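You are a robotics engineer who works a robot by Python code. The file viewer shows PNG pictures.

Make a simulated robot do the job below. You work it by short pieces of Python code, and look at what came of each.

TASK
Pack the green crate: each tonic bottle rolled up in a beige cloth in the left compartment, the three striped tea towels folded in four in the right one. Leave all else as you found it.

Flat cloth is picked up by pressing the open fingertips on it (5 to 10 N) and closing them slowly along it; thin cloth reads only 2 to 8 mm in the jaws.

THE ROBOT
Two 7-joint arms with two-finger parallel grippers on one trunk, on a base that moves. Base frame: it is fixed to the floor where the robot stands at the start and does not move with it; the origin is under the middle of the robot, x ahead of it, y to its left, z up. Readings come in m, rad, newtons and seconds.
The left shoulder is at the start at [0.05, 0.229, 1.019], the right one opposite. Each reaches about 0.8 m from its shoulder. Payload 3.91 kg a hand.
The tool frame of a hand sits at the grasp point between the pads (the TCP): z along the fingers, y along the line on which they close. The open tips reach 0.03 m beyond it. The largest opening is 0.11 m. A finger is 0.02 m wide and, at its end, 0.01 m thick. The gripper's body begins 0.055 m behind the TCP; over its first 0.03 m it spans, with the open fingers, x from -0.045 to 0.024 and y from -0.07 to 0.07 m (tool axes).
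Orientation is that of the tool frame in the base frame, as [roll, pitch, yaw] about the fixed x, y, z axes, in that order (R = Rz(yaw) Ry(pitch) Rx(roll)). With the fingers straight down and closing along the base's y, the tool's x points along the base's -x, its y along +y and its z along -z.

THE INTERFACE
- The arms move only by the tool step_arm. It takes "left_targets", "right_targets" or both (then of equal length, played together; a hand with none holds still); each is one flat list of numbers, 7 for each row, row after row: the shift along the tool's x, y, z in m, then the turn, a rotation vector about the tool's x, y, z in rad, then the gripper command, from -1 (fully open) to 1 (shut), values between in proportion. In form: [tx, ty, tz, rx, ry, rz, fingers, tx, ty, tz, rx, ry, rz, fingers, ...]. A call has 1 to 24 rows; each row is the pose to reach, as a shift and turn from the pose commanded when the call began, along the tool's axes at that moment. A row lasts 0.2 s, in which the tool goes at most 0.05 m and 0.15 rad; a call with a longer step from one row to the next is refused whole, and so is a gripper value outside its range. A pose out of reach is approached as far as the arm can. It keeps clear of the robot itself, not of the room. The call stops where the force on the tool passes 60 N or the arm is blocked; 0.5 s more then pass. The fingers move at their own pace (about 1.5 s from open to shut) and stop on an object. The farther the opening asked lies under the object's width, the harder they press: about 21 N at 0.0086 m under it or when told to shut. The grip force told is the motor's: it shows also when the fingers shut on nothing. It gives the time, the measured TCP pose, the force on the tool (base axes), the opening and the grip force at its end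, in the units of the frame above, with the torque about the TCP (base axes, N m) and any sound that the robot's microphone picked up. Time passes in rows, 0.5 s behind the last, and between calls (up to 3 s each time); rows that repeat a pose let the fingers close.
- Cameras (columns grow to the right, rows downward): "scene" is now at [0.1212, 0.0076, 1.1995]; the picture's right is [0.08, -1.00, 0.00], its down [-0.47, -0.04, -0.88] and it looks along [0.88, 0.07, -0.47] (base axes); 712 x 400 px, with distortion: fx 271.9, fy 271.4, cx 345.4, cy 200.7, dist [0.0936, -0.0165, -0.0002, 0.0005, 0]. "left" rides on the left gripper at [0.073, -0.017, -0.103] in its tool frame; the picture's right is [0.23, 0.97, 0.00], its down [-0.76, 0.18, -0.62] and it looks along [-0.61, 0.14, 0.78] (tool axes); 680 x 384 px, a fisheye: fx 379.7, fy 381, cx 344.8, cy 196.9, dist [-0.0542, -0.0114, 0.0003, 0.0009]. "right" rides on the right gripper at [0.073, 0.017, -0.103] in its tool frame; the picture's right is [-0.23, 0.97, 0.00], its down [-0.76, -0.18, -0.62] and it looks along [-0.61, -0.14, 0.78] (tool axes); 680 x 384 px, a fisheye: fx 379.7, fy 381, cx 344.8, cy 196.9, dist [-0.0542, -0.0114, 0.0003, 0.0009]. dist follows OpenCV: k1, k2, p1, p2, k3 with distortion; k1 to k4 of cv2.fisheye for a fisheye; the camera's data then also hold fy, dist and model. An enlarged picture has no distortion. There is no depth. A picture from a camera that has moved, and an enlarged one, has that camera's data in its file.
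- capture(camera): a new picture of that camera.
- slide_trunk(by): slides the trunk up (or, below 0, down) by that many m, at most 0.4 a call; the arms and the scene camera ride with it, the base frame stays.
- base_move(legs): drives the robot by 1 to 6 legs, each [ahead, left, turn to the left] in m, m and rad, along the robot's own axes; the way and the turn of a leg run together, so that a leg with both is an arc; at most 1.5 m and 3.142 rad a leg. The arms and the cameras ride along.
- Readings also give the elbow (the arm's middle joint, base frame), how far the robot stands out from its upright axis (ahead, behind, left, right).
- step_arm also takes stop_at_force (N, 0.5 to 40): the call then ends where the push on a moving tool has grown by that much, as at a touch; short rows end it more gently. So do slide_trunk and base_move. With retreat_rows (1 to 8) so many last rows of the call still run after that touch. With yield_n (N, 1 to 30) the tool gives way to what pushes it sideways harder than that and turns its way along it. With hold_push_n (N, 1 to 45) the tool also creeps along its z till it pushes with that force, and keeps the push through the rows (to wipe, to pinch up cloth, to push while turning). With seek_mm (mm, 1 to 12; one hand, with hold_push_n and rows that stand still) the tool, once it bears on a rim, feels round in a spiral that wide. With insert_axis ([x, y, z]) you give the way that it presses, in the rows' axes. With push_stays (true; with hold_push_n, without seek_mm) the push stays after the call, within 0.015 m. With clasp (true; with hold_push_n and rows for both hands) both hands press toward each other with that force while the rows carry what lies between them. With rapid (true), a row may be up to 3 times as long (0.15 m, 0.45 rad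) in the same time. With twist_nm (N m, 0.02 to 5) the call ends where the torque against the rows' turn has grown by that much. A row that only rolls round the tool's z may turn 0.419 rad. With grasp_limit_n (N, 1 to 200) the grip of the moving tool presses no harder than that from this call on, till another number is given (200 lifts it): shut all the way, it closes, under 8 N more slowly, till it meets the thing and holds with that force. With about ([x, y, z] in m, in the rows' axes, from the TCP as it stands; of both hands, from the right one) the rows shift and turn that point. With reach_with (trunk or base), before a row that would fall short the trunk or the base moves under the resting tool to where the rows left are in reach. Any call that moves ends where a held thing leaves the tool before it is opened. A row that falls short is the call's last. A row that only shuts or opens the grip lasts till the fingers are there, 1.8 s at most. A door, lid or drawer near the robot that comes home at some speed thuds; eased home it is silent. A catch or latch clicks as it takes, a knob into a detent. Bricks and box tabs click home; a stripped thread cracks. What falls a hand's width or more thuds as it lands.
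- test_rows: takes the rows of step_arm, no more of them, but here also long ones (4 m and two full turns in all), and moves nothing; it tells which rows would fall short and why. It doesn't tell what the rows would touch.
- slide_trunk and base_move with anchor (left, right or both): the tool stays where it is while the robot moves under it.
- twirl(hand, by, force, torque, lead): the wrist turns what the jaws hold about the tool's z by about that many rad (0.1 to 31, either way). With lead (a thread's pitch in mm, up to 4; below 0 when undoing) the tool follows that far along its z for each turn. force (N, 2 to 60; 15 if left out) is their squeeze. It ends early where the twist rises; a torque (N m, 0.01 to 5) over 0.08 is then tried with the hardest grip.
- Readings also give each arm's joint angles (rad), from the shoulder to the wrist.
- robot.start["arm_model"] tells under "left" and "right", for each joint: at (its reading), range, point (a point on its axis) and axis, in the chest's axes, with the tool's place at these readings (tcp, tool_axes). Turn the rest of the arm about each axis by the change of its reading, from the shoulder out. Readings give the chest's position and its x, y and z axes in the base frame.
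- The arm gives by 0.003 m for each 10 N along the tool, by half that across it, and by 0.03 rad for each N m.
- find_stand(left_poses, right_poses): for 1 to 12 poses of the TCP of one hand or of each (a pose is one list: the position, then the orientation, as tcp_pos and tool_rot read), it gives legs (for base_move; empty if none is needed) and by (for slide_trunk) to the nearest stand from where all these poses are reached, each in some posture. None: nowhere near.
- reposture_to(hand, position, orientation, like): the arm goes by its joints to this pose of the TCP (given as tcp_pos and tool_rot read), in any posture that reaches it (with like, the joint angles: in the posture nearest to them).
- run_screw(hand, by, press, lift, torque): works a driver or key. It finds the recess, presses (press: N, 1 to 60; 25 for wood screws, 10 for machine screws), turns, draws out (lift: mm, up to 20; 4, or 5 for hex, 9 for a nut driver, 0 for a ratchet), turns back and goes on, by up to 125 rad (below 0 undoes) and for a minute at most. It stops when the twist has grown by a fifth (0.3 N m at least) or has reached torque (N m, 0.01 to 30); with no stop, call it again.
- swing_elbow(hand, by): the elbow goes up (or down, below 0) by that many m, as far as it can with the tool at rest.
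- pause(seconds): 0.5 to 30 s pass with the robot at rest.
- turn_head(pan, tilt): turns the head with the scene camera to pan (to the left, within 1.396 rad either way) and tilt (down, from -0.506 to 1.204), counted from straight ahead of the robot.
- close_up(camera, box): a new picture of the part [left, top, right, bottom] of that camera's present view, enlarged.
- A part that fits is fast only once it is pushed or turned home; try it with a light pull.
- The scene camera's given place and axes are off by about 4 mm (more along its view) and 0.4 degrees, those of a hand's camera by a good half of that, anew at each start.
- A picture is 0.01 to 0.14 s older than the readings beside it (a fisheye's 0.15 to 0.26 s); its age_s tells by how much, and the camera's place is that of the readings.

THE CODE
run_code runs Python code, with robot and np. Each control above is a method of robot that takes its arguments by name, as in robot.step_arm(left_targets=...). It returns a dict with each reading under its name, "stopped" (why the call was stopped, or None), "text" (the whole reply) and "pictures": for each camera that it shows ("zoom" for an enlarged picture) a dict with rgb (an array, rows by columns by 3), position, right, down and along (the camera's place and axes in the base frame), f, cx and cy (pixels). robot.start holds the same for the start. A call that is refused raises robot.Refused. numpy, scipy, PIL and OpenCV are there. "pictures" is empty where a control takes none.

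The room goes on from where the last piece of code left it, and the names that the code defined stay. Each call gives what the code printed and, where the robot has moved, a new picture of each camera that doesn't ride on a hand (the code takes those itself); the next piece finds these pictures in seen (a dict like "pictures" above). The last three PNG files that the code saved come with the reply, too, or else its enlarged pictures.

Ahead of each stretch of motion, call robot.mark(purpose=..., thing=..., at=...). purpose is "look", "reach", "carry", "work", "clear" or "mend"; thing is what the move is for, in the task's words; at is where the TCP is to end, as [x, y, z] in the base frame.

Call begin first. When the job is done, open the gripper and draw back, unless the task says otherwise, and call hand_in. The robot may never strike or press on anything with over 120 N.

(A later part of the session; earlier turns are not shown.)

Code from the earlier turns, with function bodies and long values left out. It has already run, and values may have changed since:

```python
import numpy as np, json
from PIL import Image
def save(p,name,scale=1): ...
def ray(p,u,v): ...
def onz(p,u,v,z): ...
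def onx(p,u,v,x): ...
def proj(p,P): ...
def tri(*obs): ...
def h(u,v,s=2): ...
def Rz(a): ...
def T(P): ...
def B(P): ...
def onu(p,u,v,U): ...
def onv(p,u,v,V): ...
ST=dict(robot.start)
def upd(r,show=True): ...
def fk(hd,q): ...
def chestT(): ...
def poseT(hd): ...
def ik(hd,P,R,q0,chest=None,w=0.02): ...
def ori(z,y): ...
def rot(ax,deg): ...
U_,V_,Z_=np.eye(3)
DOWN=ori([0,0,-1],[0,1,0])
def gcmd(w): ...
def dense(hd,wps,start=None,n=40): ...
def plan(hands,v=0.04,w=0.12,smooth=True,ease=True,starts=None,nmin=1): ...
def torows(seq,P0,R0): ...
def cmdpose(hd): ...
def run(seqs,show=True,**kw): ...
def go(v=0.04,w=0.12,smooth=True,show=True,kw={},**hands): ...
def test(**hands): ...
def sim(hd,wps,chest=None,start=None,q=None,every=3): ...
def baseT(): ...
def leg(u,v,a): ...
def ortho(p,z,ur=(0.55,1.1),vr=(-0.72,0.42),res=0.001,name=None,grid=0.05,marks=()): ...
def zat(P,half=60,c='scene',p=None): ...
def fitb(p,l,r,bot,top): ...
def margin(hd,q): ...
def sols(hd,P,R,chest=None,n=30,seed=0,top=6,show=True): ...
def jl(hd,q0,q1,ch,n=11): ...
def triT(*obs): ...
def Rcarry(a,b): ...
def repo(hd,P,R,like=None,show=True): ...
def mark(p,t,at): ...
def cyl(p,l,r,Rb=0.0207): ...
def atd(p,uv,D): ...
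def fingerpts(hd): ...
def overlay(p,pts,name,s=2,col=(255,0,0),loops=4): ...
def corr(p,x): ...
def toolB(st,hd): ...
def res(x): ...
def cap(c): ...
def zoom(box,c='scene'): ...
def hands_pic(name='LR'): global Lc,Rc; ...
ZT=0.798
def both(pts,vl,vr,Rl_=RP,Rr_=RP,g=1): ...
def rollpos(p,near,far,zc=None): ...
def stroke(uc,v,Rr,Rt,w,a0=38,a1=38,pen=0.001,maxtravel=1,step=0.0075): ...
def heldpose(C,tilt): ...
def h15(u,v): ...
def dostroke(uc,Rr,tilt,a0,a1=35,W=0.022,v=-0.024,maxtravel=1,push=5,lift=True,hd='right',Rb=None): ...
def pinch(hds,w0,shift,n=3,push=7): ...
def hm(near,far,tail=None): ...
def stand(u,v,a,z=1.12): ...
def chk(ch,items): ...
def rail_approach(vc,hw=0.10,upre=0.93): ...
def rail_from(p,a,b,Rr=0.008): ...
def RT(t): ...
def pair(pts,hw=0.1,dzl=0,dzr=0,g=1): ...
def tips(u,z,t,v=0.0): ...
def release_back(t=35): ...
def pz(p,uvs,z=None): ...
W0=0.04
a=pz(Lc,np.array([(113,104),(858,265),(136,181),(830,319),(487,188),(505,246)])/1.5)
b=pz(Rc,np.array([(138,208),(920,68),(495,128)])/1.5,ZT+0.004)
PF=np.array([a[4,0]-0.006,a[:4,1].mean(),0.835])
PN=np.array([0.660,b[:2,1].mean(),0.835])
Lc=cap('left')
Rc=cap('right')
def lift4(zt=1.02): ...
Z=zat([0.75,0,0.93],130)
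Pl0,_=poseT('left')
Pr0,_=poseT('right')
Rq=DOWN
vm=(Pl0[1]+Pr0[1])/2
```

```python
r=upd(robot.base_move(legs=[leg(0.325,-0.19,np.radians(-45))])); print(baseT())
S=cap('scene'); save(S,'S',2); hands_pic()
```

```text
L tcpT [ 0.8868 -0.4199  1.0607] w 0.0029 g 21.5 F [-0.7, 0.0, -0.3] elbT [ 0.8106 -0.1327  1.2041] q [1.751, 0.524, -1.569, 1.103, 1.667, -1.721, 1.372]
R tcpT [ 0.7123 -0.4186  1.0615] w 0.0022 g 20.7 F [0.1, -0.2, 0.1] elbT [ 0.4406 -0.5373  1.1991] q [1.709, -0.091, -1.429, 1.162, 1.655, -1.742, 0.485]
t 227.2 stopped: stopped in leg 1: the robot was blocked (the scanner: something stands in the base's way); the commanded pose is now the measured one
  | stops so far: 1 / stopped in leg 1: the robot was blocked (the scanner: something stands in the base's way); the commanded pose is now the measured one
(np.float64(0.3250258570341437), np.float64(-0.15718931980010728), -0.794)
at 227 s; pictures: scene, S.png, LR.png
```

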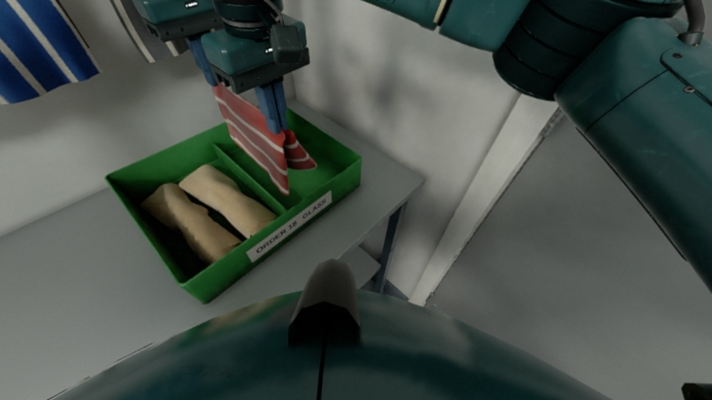

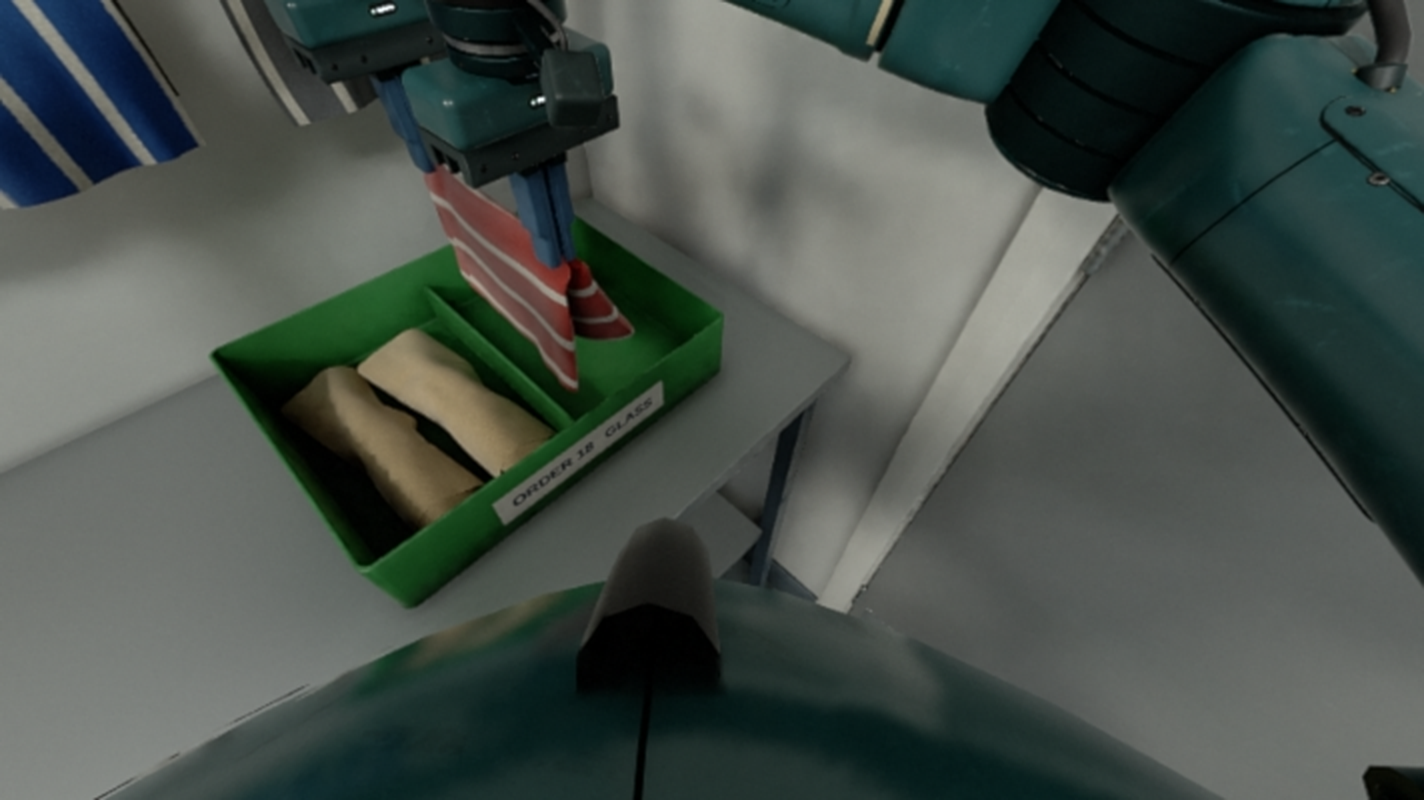

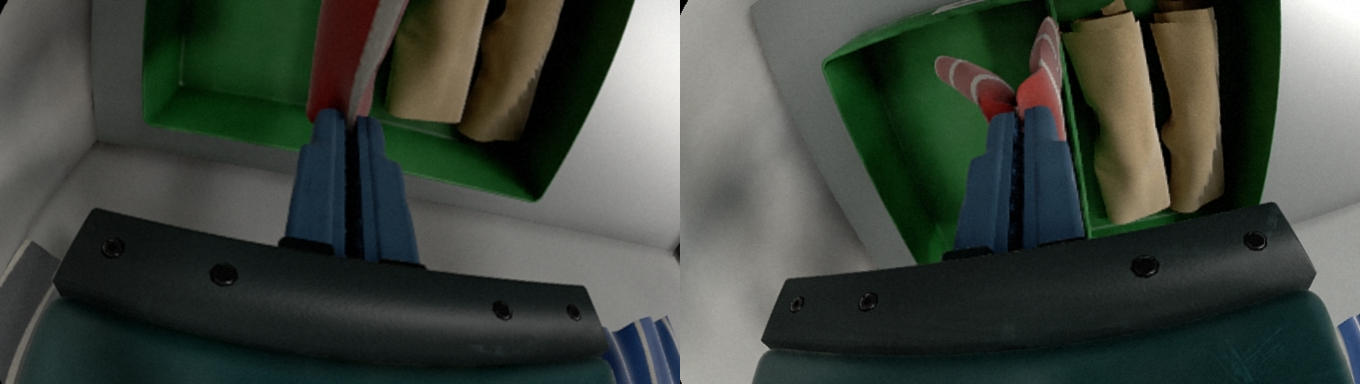

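```python
def crate_path(pts,un=0.728,uf=0.9015,g=1):
    hands={'left':[],'right':[]}
    for v,z,t in pts:
        R=rot(U_,-t)@DOWN
        for hd,u in(('left',uf),('right',un)): hands[hd].append((np.array([u,v,z])-0.03*R[:,2],R,g))
    return hands
print('crate by hand cams',pz(Rc,[(146,63),(383,5),(404,235)],0.884),pz(Lc,[(144,122),(540,201)],0.884))
hands=crate_path([(-0.485,1.015,12),(-0.505,0.985,17),(-0.552,0.942,25),(-0.535,0.922,25),(-0.49,0.875,22),(-0.455,0.83,17),(-0.441,0.811,15)])
t=test(**hands)
if 'every row' in t['text']: r=go(v=0.018,**hands)
Z=zat([0.82,-0.48,0.83],100); save(Z,'Z',1.5); Lc=cap('left');Rc=cap('right'); save(Lc,'Lc',1.5); save(Rc,'Rc',1.5)
```

```text
crate by hand cams [[ 0.6782 -0.5814  0.884 ]
 [ 0.6904 -0.3835  0.884 ]
 [ 0.9188 -0.4032  0.884 ]] [[ 0.9885 -0.5869  0.884 ]
 [ 0.9936 -0.1853  0.884 ]]
TEST: every row is in reach
L tcpT [ 0.901  -0.4321  0.8402] w 0.0029 g 20.9 F [-0.7, -0.1, 0.0] elbT [ 0.8167 -0.103   1.089 ] q [1.321, 0.614, -1.569, 1.15, 1.506, -1.105, 1.319]
R tcpT [ 0.7292 -0.4322  0.8441] w 0.0022 g 21.4 F [0.6, 1.4, 10.0] elbT [ 0.4616 -0.5015  1.099 ] q [1.396, -0.223, -1.787, 1.033, 1.274, -1.459, 0.531]
t 231.6 stopped: None
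  | left joints allow a turn about the tool's z of: [4.189, -1.571] / right joints allow a turn about the tool's z of: [2.793, -3.491] / stops so far: 1
at 232 s; pictures: scene, Z.png, Lc.png, Rc.png
```

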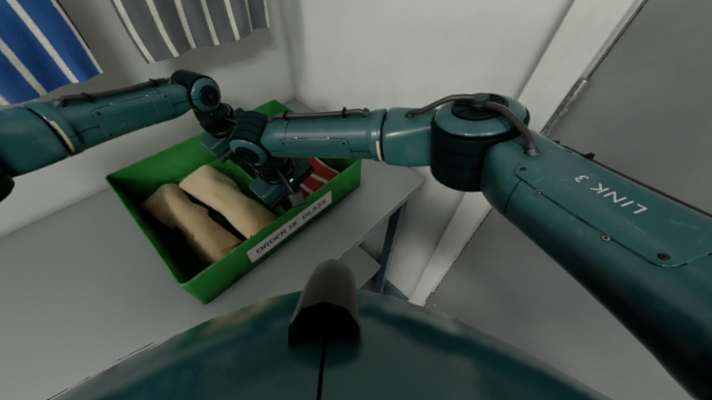

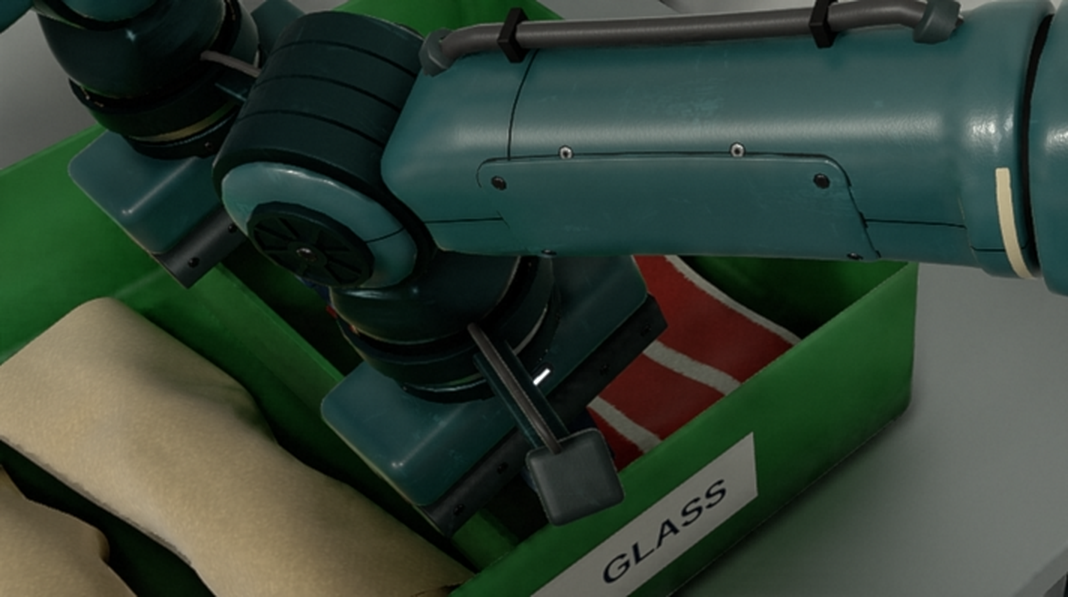

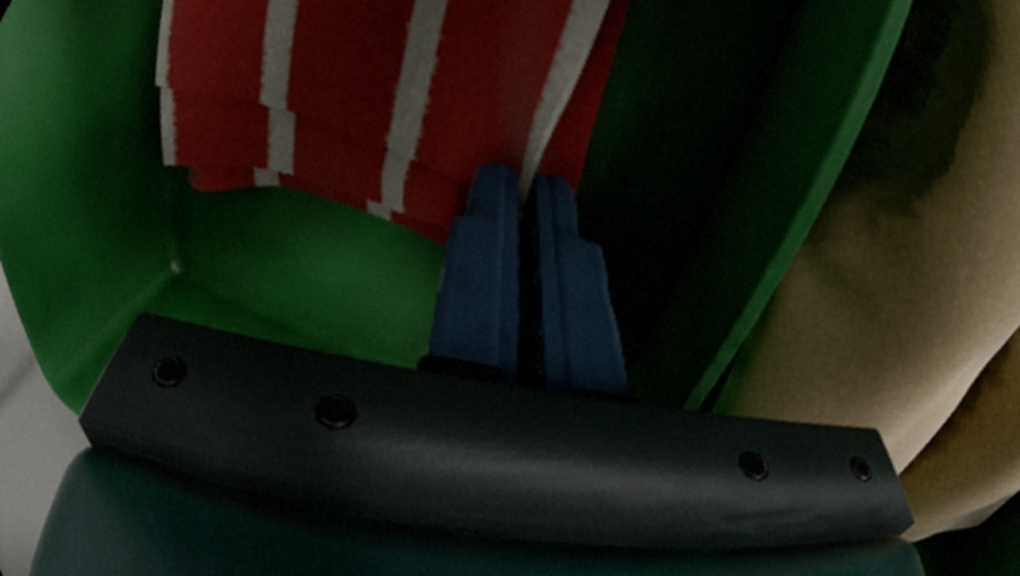

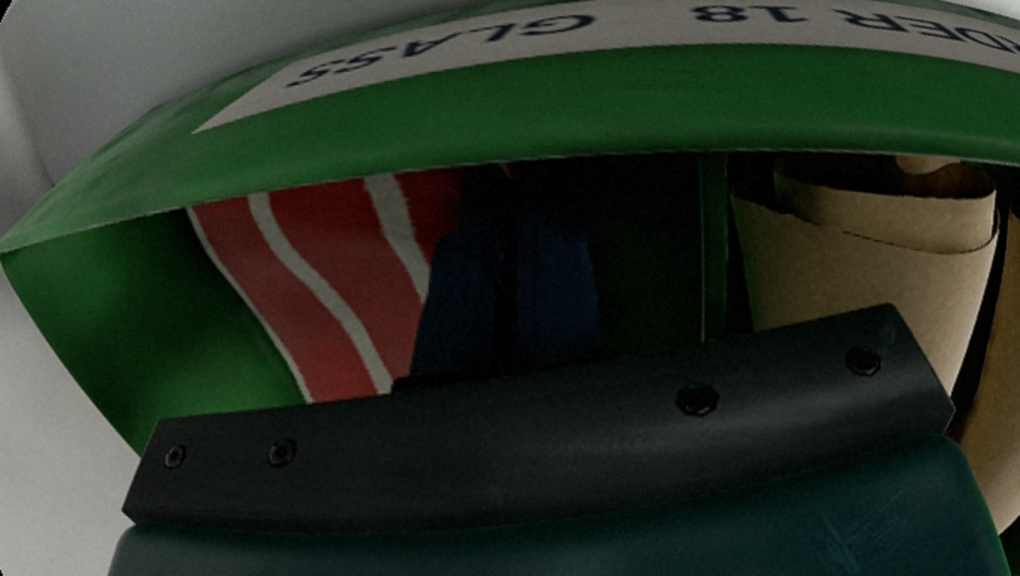

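```python
def bright(p,name,s=1.5,g=0.55):
    im=(255*(np.asarray(p['rgb'])/255.)**g).astype(np.uint8); Image.fromarray(im).resize((int(im.shape[1]*s),int(im.shape[0]*s)),Image.LANCZOS).save(name+'.png')
Z1=zoom([80,20,240,180],'left'); bright(Z1,'Z1',1.4)
Z2=zoom([100,90,380,290],'right'); bright(Z2,'Z2',1.4)
print(pz(Lc,np.array([(160,85),(166,163),(192,186),(265,183),(380,214),(175,266)])/1.5,0.808))
```

```text
[[ 0.8971 -0.5787  0.808 ]
 [ 0.9292 -0.5773  0.808 ]
 [ 0.9354 -0.5623  0.808 ]
 [ 0.9238 -0.5251  0.808 ]
 [ 0.9213 -0.4807  0.808 ]
 [ 0.9799 -0.5799  0.808 ]]
at 232 s; pictures: Z1.png, Z2.png
```

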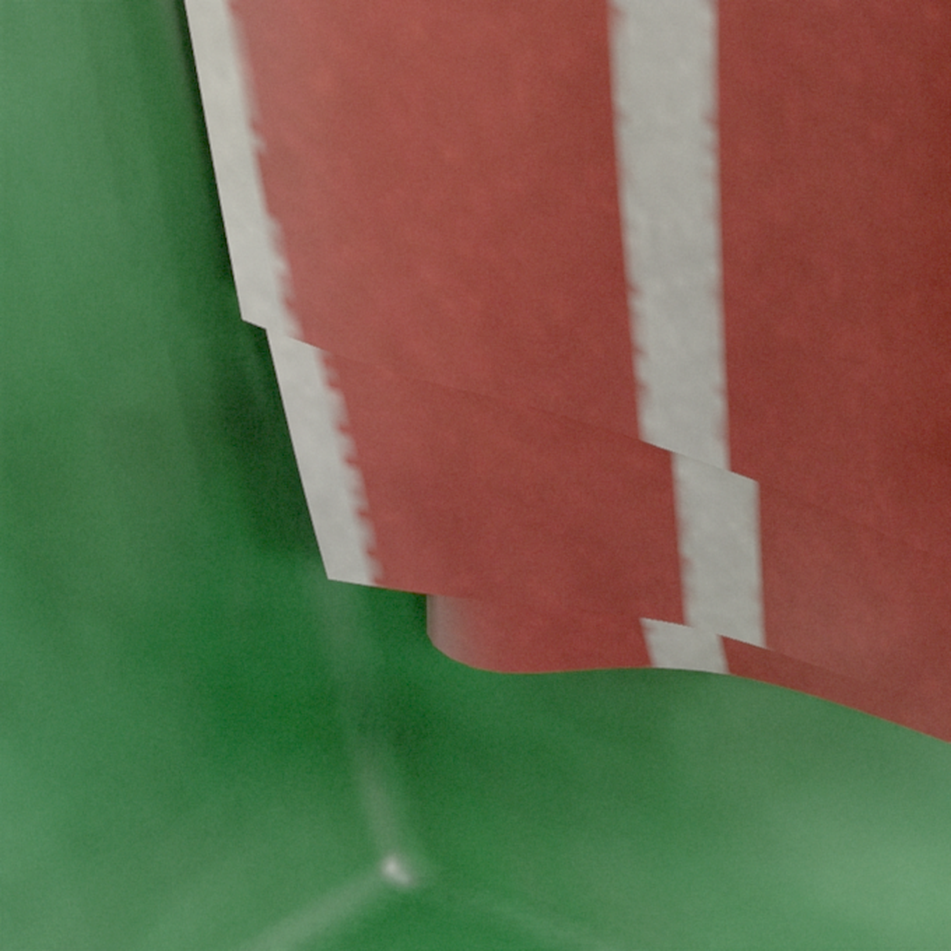

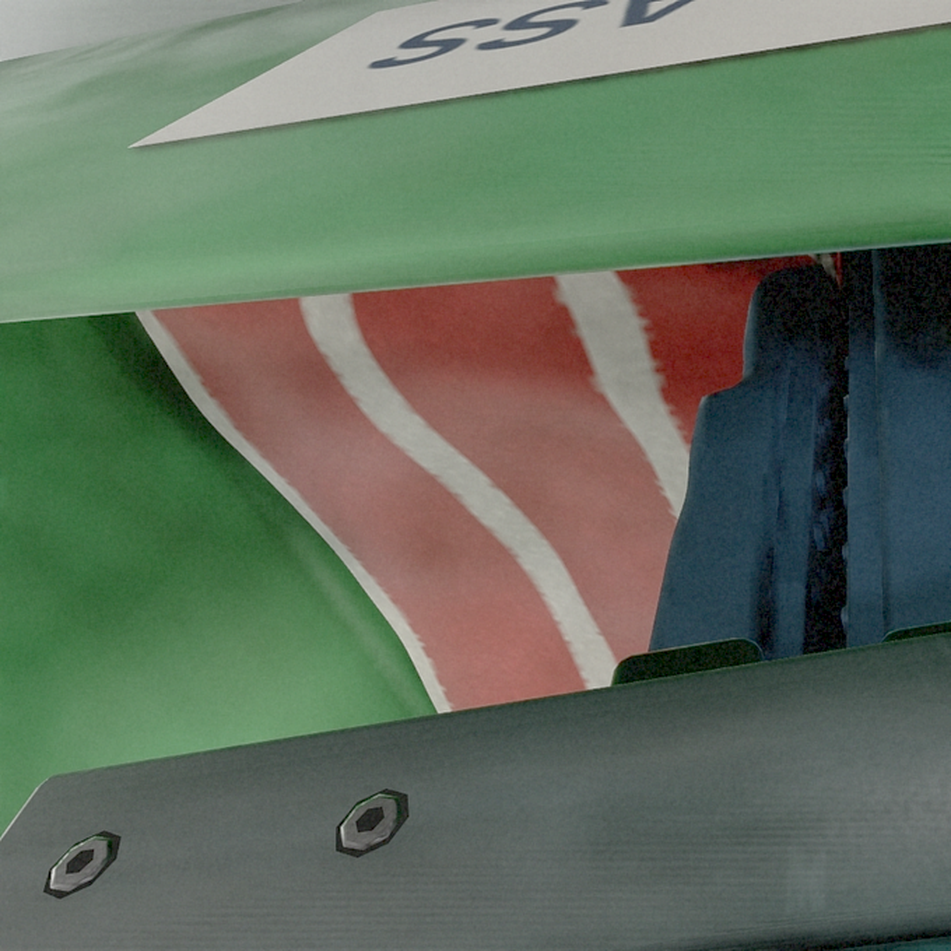

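```python
mark('mend','red striped tea towel',[0.728,-0.425,0.845])
hands=crate_path([(-0.45,0.84,16),(-0.48,0.91,20),(-0.505,0.962,24),(-0.53,0.972,26),(-0.56,0.965,28)],un=0.732,uf=0.905)
hands['right'][-1]=(hands['right'][-1][0]+[0.0005,-0.012,0],)+hands['right'][-1][1:]
t=test(**hands)
if 'every row' in t['text']: r=go(v=0.02,**hands)
Z=zat([0.80,-0.52,0.88],85); bright(Z,'Z',2,0.7); Lc=cap('left');Rc=cap('right'); bright(Lc,'Lc',1.5,.7); bright(Rc,'Rc',1.5,.7)
```

```text
TEST: every row is in reach
L tcpT [ 0.906  -0.5471  0.9913] w 0.0029 g 20.8 F [-0.9, 0.0, -0.5] elbT [ 0.7941 -0.1799  1.1421] q [1.513, 0.367, -1.41, 0.838, 1.592, -1.176, 1.232]
R tcpT [ 0.7316 -0.5595  0.9865] w 0.0022 g 21.1 F [0.1, -0.2, 0.5] elbT [ 0.4411 -0.5414  1.1791] q [1.656, -0.082, -1.723, 1.026, 1.267, -1.634, 0.307]
t 234.9 stopped: None
  | left joints allow a turn about the tool's z of: [4.189, -1.745] / right joints allow a turn about the tool's z of: [2.793, -3.316] / stops so far: 1
at 236 s; pictures: scene, Z.png, Lc.png, Rc.png
```

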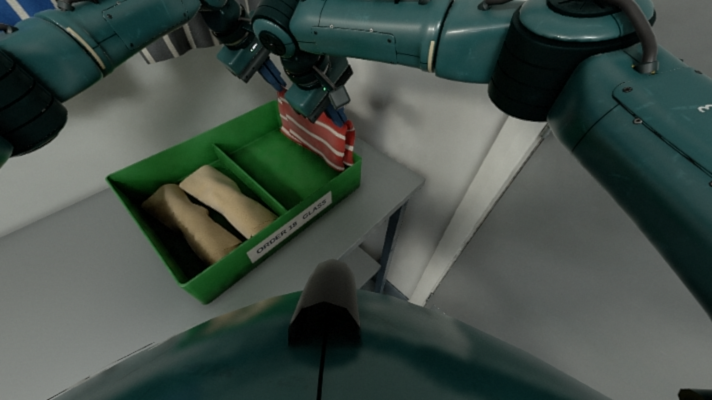

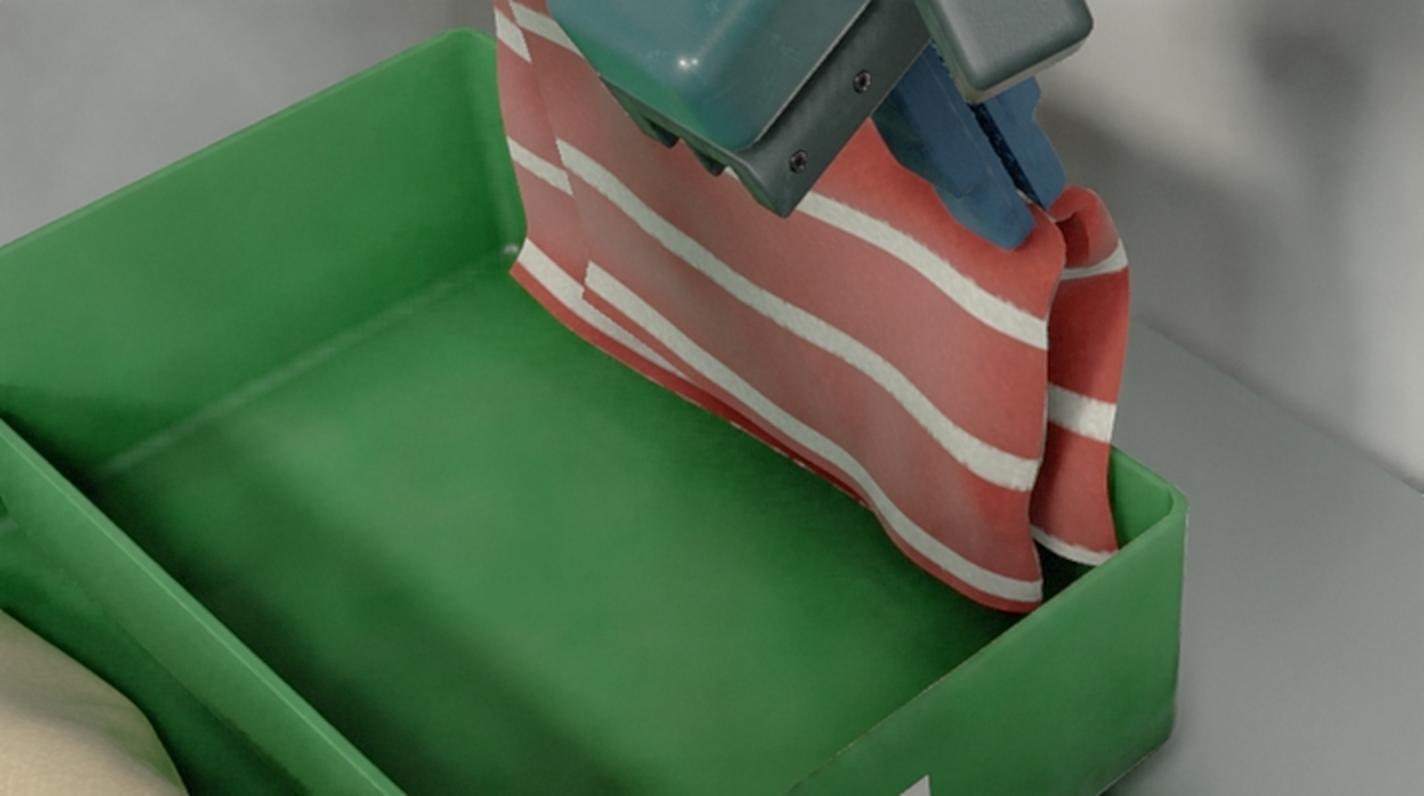

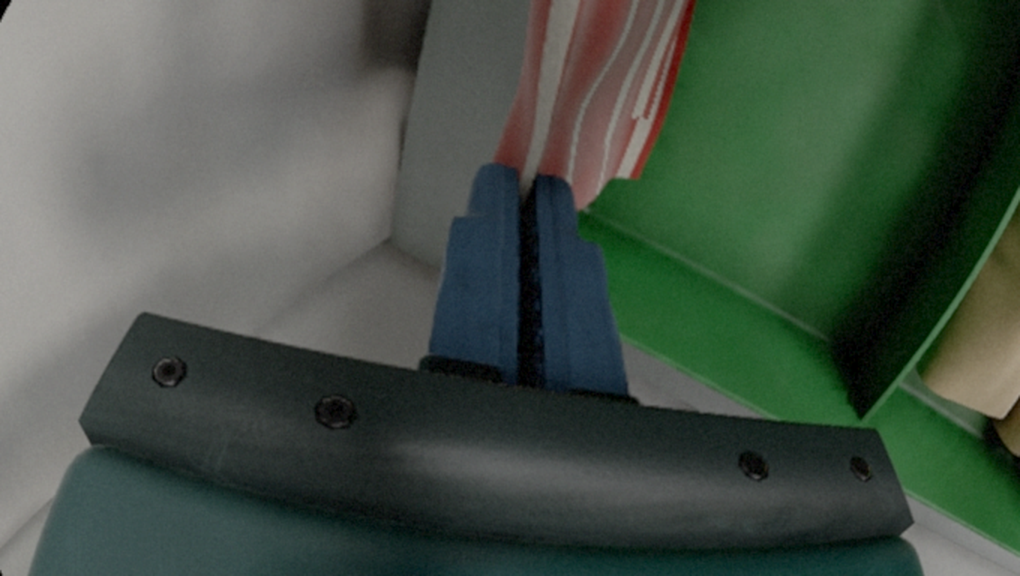

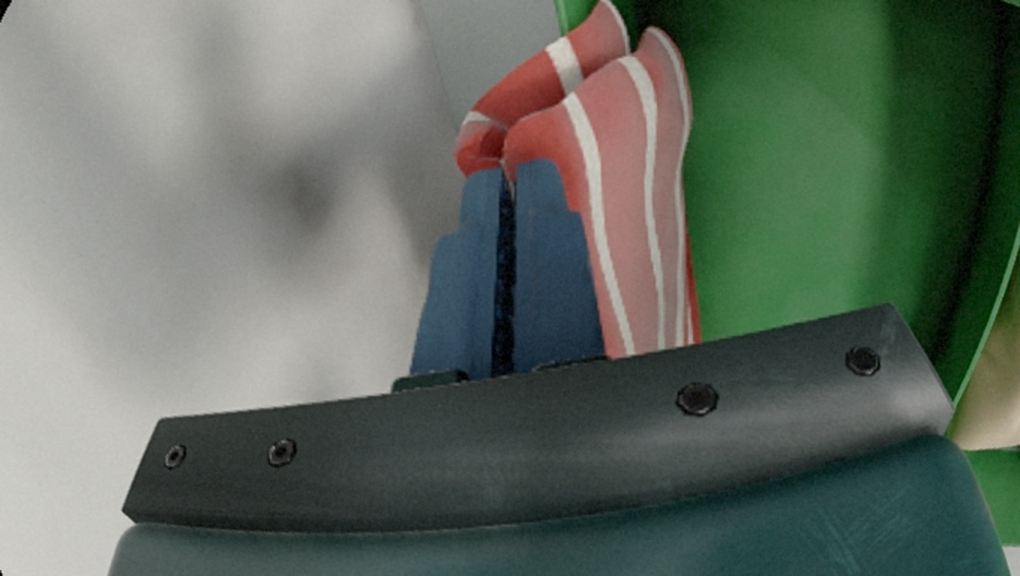

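```python
print(triT((Z,*h(511,272)),(Lc,*h(636,178,1.5))),triT((Z,*h(1040,606)),(Rc,*h(655,28,1.5))),triT((Z,*h(1117,562)),(Rc,*h(607,0,1.5))))
print('floor corner',triT((Z,*h(511,249)),(Lc,*h(585,213,1.5))))
for hd in('left','right'):
    P,R=poseT(hd); print(P+0.03*R[:,2])
```

```text
(array([ 0.9458, -0.5544,  0.8248]), [0.002, 0.002]) (array([ 0.7218, -0.5716,  0.8165]), [0.0012, 0.0012]) (array([ 0.7028, -0.5837,  0.8393]), [0.0015, 0.0015])
floor corner (array([ 0.9924, -0.5816,  0.7946]), [0.0008, 0.0008])
[ 0.906  -0.5611  0.9648]
[ 0.7314 -0.5735  0.96  ]
at 236 s; pictures: none, as the robot has not moved
```

```python
hands=crate_path([(-0.566,0.947,28),(-0.54,0.937,28),(-0.51,0.921,26),(-0.478,0.892,22),(-0.45,0.855,16),(-0.431,0.821,11)],un=0.732,uf=0.905)
hands['right'][0]=(hands['right'][0][0]+[0,-0.006,0],)+hands['right'][0][1:]
s_=plan(hands,v=0.016); s1={hd:s_[hd][:6] for hd in s_}; s2={hd:s_[hd][6:] for hd in s_}
r=run(s1)
Z=zat([0.80,-0.52,0.86],85); bright(Z,'Z',2,0.7); Lc=cap('left'); bright(Lc,'Lc',1.5,.7)
```

```text
L tcpT [ 0.9053 -0.4992  0.9494] w 0.0029 g 21.2 F [-0.6, 0.0, -0.4] elbT [ 0.8152 -0.1284  1.1239] q [1.457, 0.545, -1.47, 1.086, 1.587, -1.119, 1.307]
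R tcpT [ 0.7324 -0.4998  0.9505] w 0.0022 g 21.1 F [0.1, -0.5, 0.6] elbT [ 0.4548 -0.5229  1.1618] q [1.613, -0.157, -1.752, 1.086, 1.281, -1.627, 0.454]
t 237.3 stopped: None
  | left joints allow a turn about the tool's z of: [4.189, -1.571] / right joints allow a turn about the tool's z of: [2.618, -3.491] / stops so far: 1
at 238 s; pictures: scene, Z.png, Lc.png
```

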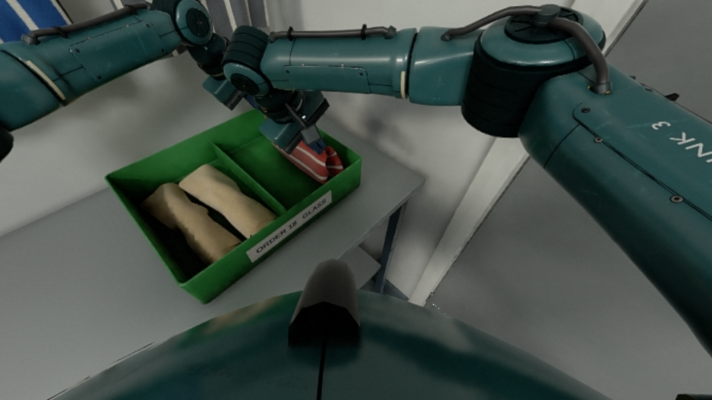

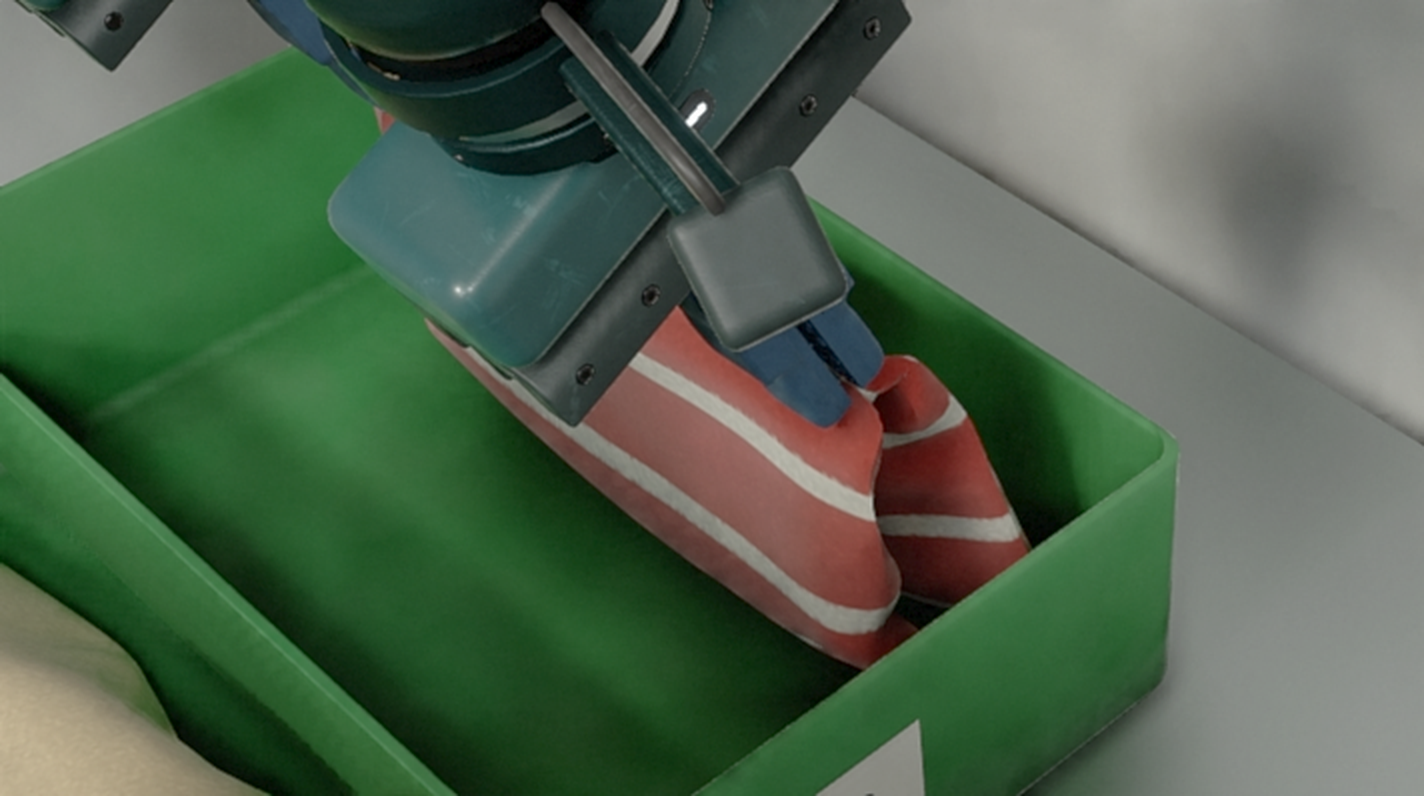

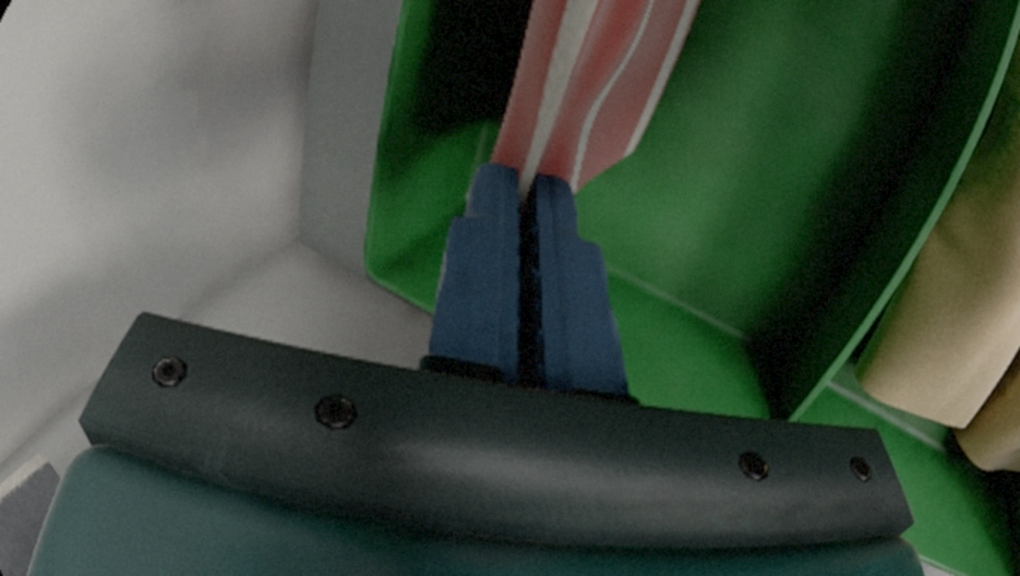

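```python
mark('carry','red striped tea towel',[0.732,-0.425,0.85])
r=run(s2)
Lc=cap('left');Rc=cap('right'); bright(Lc,'Lc',1.5,.6); bright(Rc,'Rc',1.5,.6)
```

```text
L tcpT [ 0.9049 -0.425   0.851 ] w 0.0026 g 21.0 F [-0.4, 0.3, 0.2] elbT [ 0.8179 -0.1062  1.0979] q [1.365, 0.607, -1.595, 1.143, 1.515, -1.182, 1.33]
R tcpT [ 0.7324 -0.4244  0.8504] w 0.0022 g 20.9 F [-0.1, -0.1, 0.9] elbT [ 0.4611 -0.5034  1.099 ] q [1.4, -0.216, -1.745, 1.026, 1.325, -1.454, 0.497]
t 240.1 stopped: None
  | left joints allow a turn about the tool's z of: [4.189, -1.571] / right joints allow a turn about the tool's z of: [2.618, -3.491] / stops so far: 1
at 240 s; pictures: scene, Lc.png, Rc.png
```

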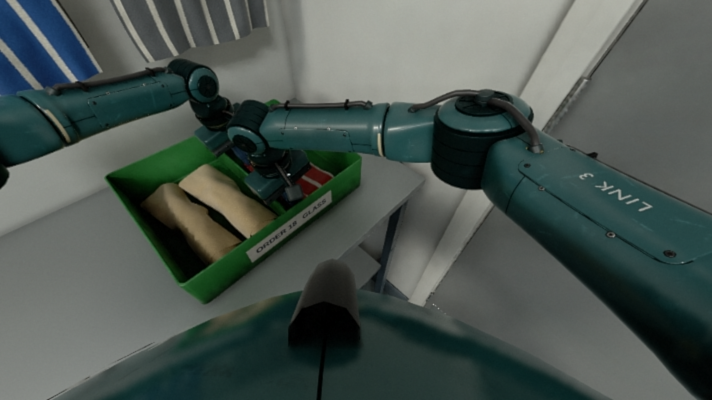

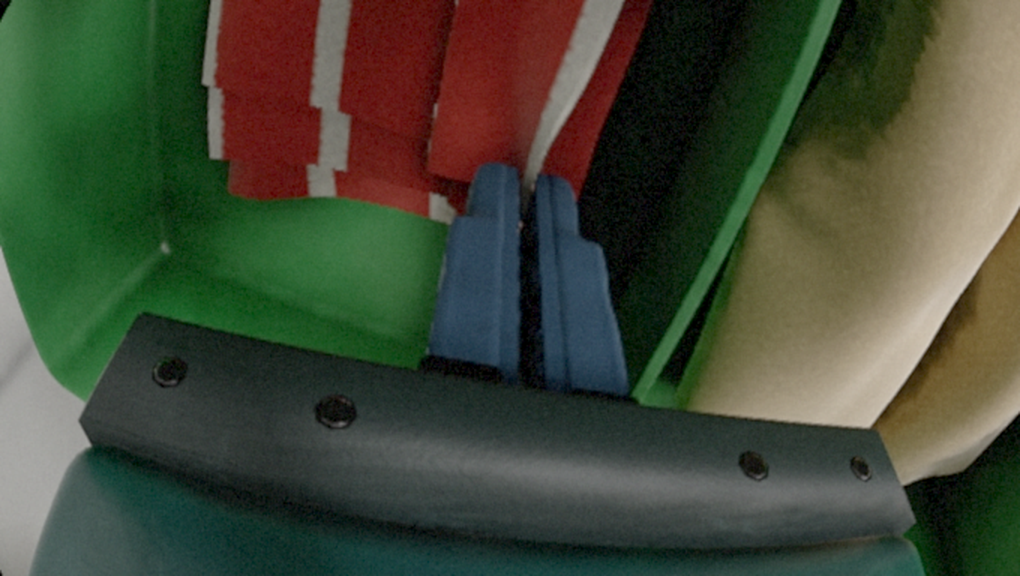

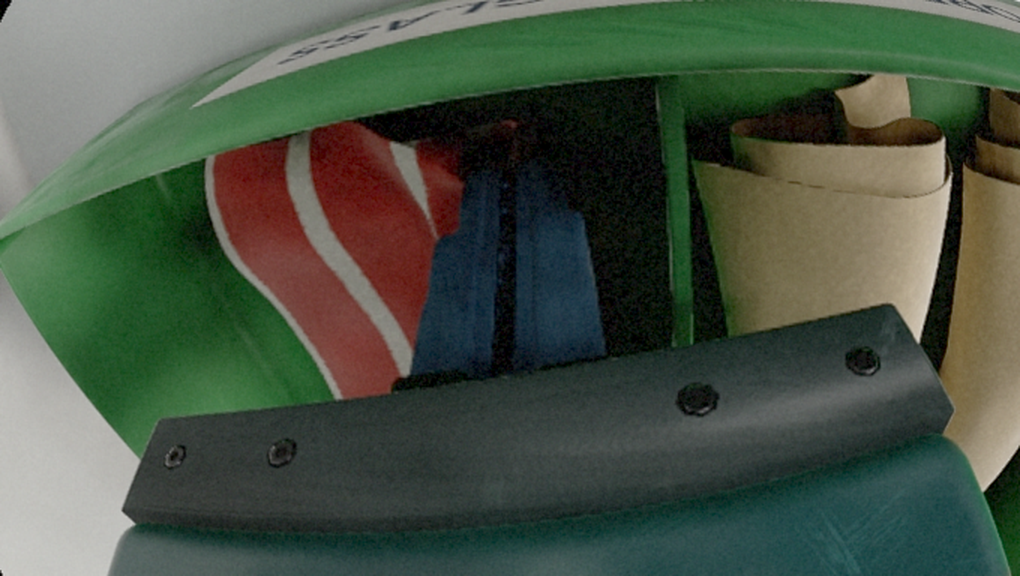

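```python
Z1=zoom([120,0,340,200],'left'); bright(Z1,'Z1',1.5)
Z2=zoom([120,60,380,280],'right'); bright(Z2,'Z2',1.4,0.5)
print(pz(Lc,np.array([(205,83),(210,157),(230,192),(320,195),(440,218),(428,170),(165,247)])/1.5,0.806))
print(pz(Rc,np.array([(208,160),(215,225),(340,398),(510,122)])/1.5,0.812))
```

```text
[[ 0.8997 -0.5473  0.806 ]
 [ 0.9286 -0.5454  0.806 ]
 [ 0.9412 -0.5361  0.806 ]
 [ 0.9317 -0.4967  0.806 ]
 [ 0.9274 -0.4541  0.806 ]
 [ 0.9122 -0.4605  0.806 ]
 [ 0.9797 -0.578   0.806 ]]
[[ 0.7048 -0.5375  0.812 ]
 [ 0.7307 -0.5501  0.812 ]
 [ 0.8262 -0.5363  0.812 ]
 [ 0.7141 -0.4293  0.812 ]]
at 240 s; pictures: Z1.png, Z2.png
```

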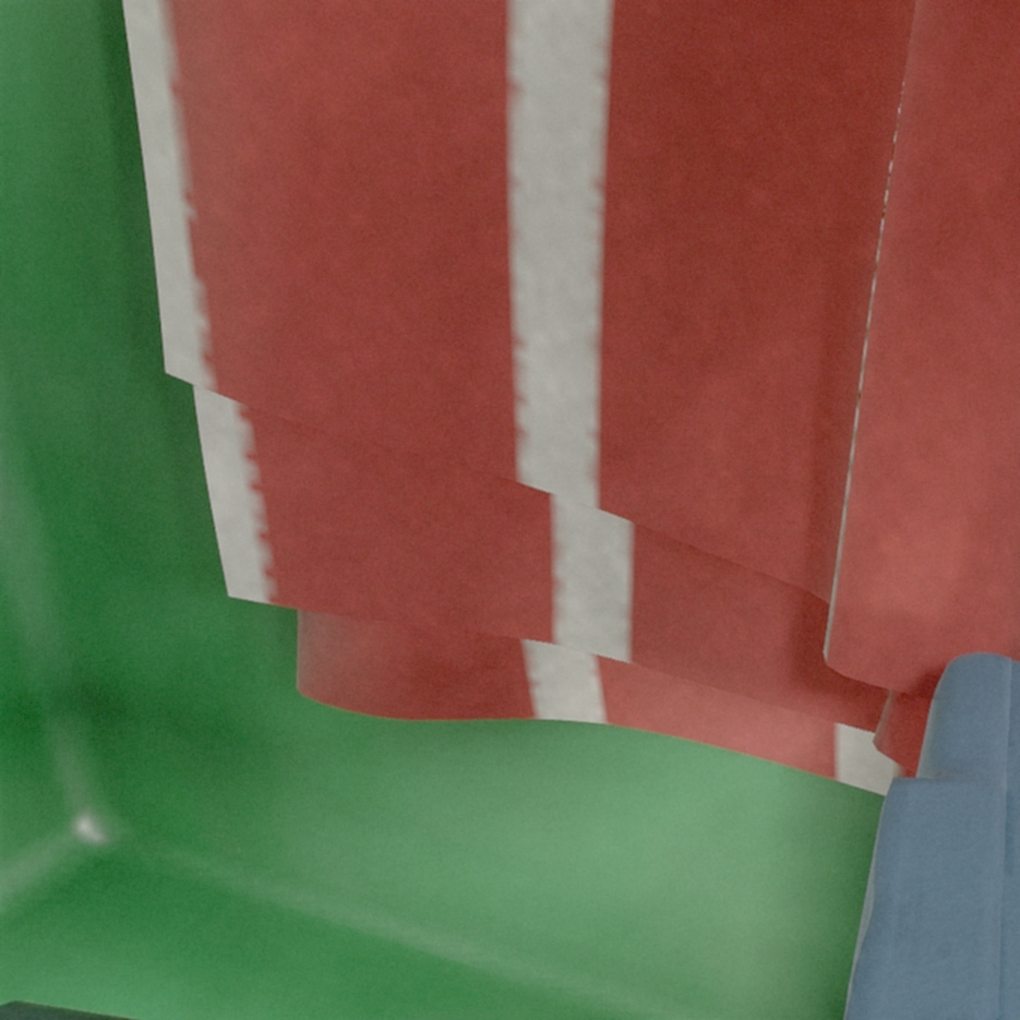

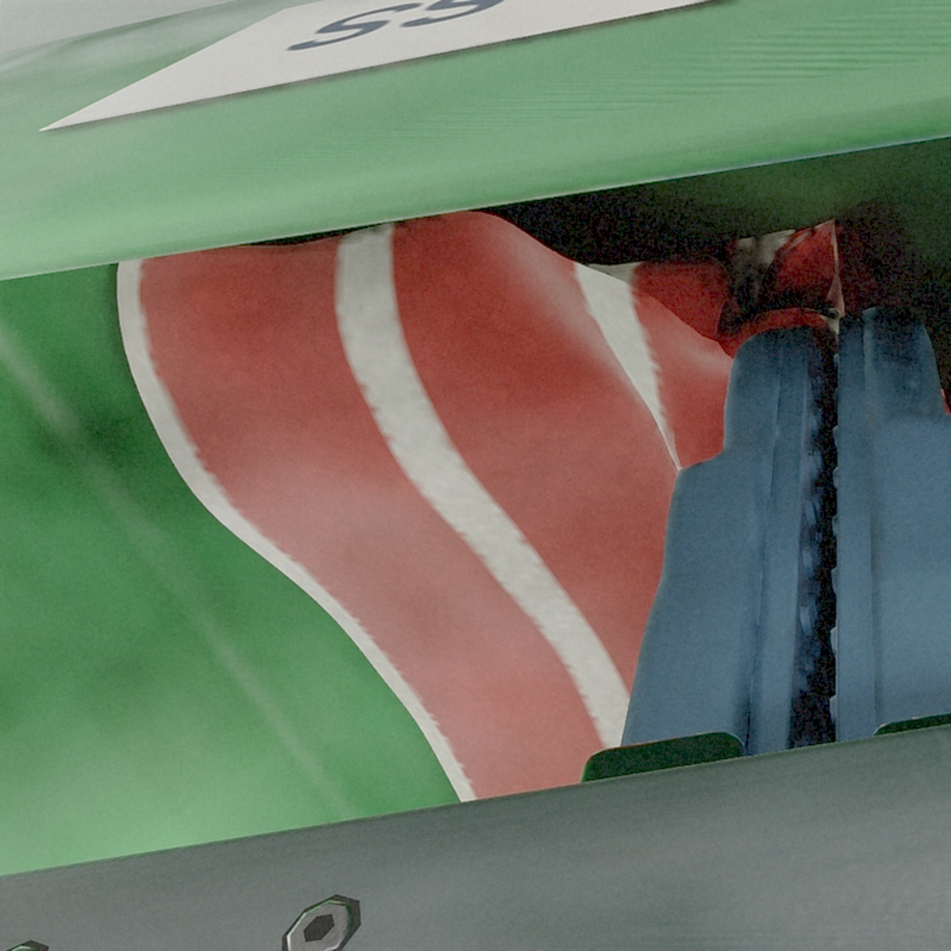

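```python
hands=crate_path([(-0.419,0.816,4)],un=0.732,uf=0.905)
sq=plan(hands,v=0.006)
for hd in sq:
    P,R,_=sq[hd][-1]
    sq[hd]+=[(P+[0,-0.005,0],R,gcmd(0.013)),(P+[0,-0.009,0.002],R,gcmd(0.022)),(P+[0,-0.008,0.014],R,gcmd(0.024)),(P+[0,-0.007,0.035],R,gcmd(0.024)),(P+[-0.002,-0.005,0.065],R,gcmd(0.028)),(P+[-0.006,0,0.1],R,gcmd(0.032)),(P+[-0.01,0,0.125],R,gcmd(0.036))]
mark('clear','red striped tea towel',sq['right'][-1][0])
r=run(sq)
Z=zat([0.82,-0.48,0.82],85); bright(Z,'Z',2,0.7); Lc=cap('left');Rc=cap('right'); bright(Lc,'Lc',1.5,.7); bright(Rc,'Rc',1.5,.7)
```

```text
L tcpT [ 0.8955 -0.4175  0.9711] w 0.0361 g 0.1 F [-0.2, 0.2, -0.3] elbT [ 0.8212 -0.1139  1.1589] q [1.593, 0.597, -1.588, 1.19, 1.602, -1.508, 1.386]
R tcpT [ 0.722  -0.4177  0.9716] w 0.0361 g 0.1 F [-0.6, 0.3, 0.2] elbT [ 0.4495 -0.5312  1.155 ] q [1.574, -0.122, -1.55, 1.171, 1.51, -1.621, 0.499]
t 242.3 stopped: None
  | left joints allow a turn about the tool's z of: [4.363, -1.571] / right joints allow a turn about the tool's z of: [2.443, -3.491] / stops so far: 1
at 242 s; pictures: scene, Z.png, Lc.png, Rc.png
```

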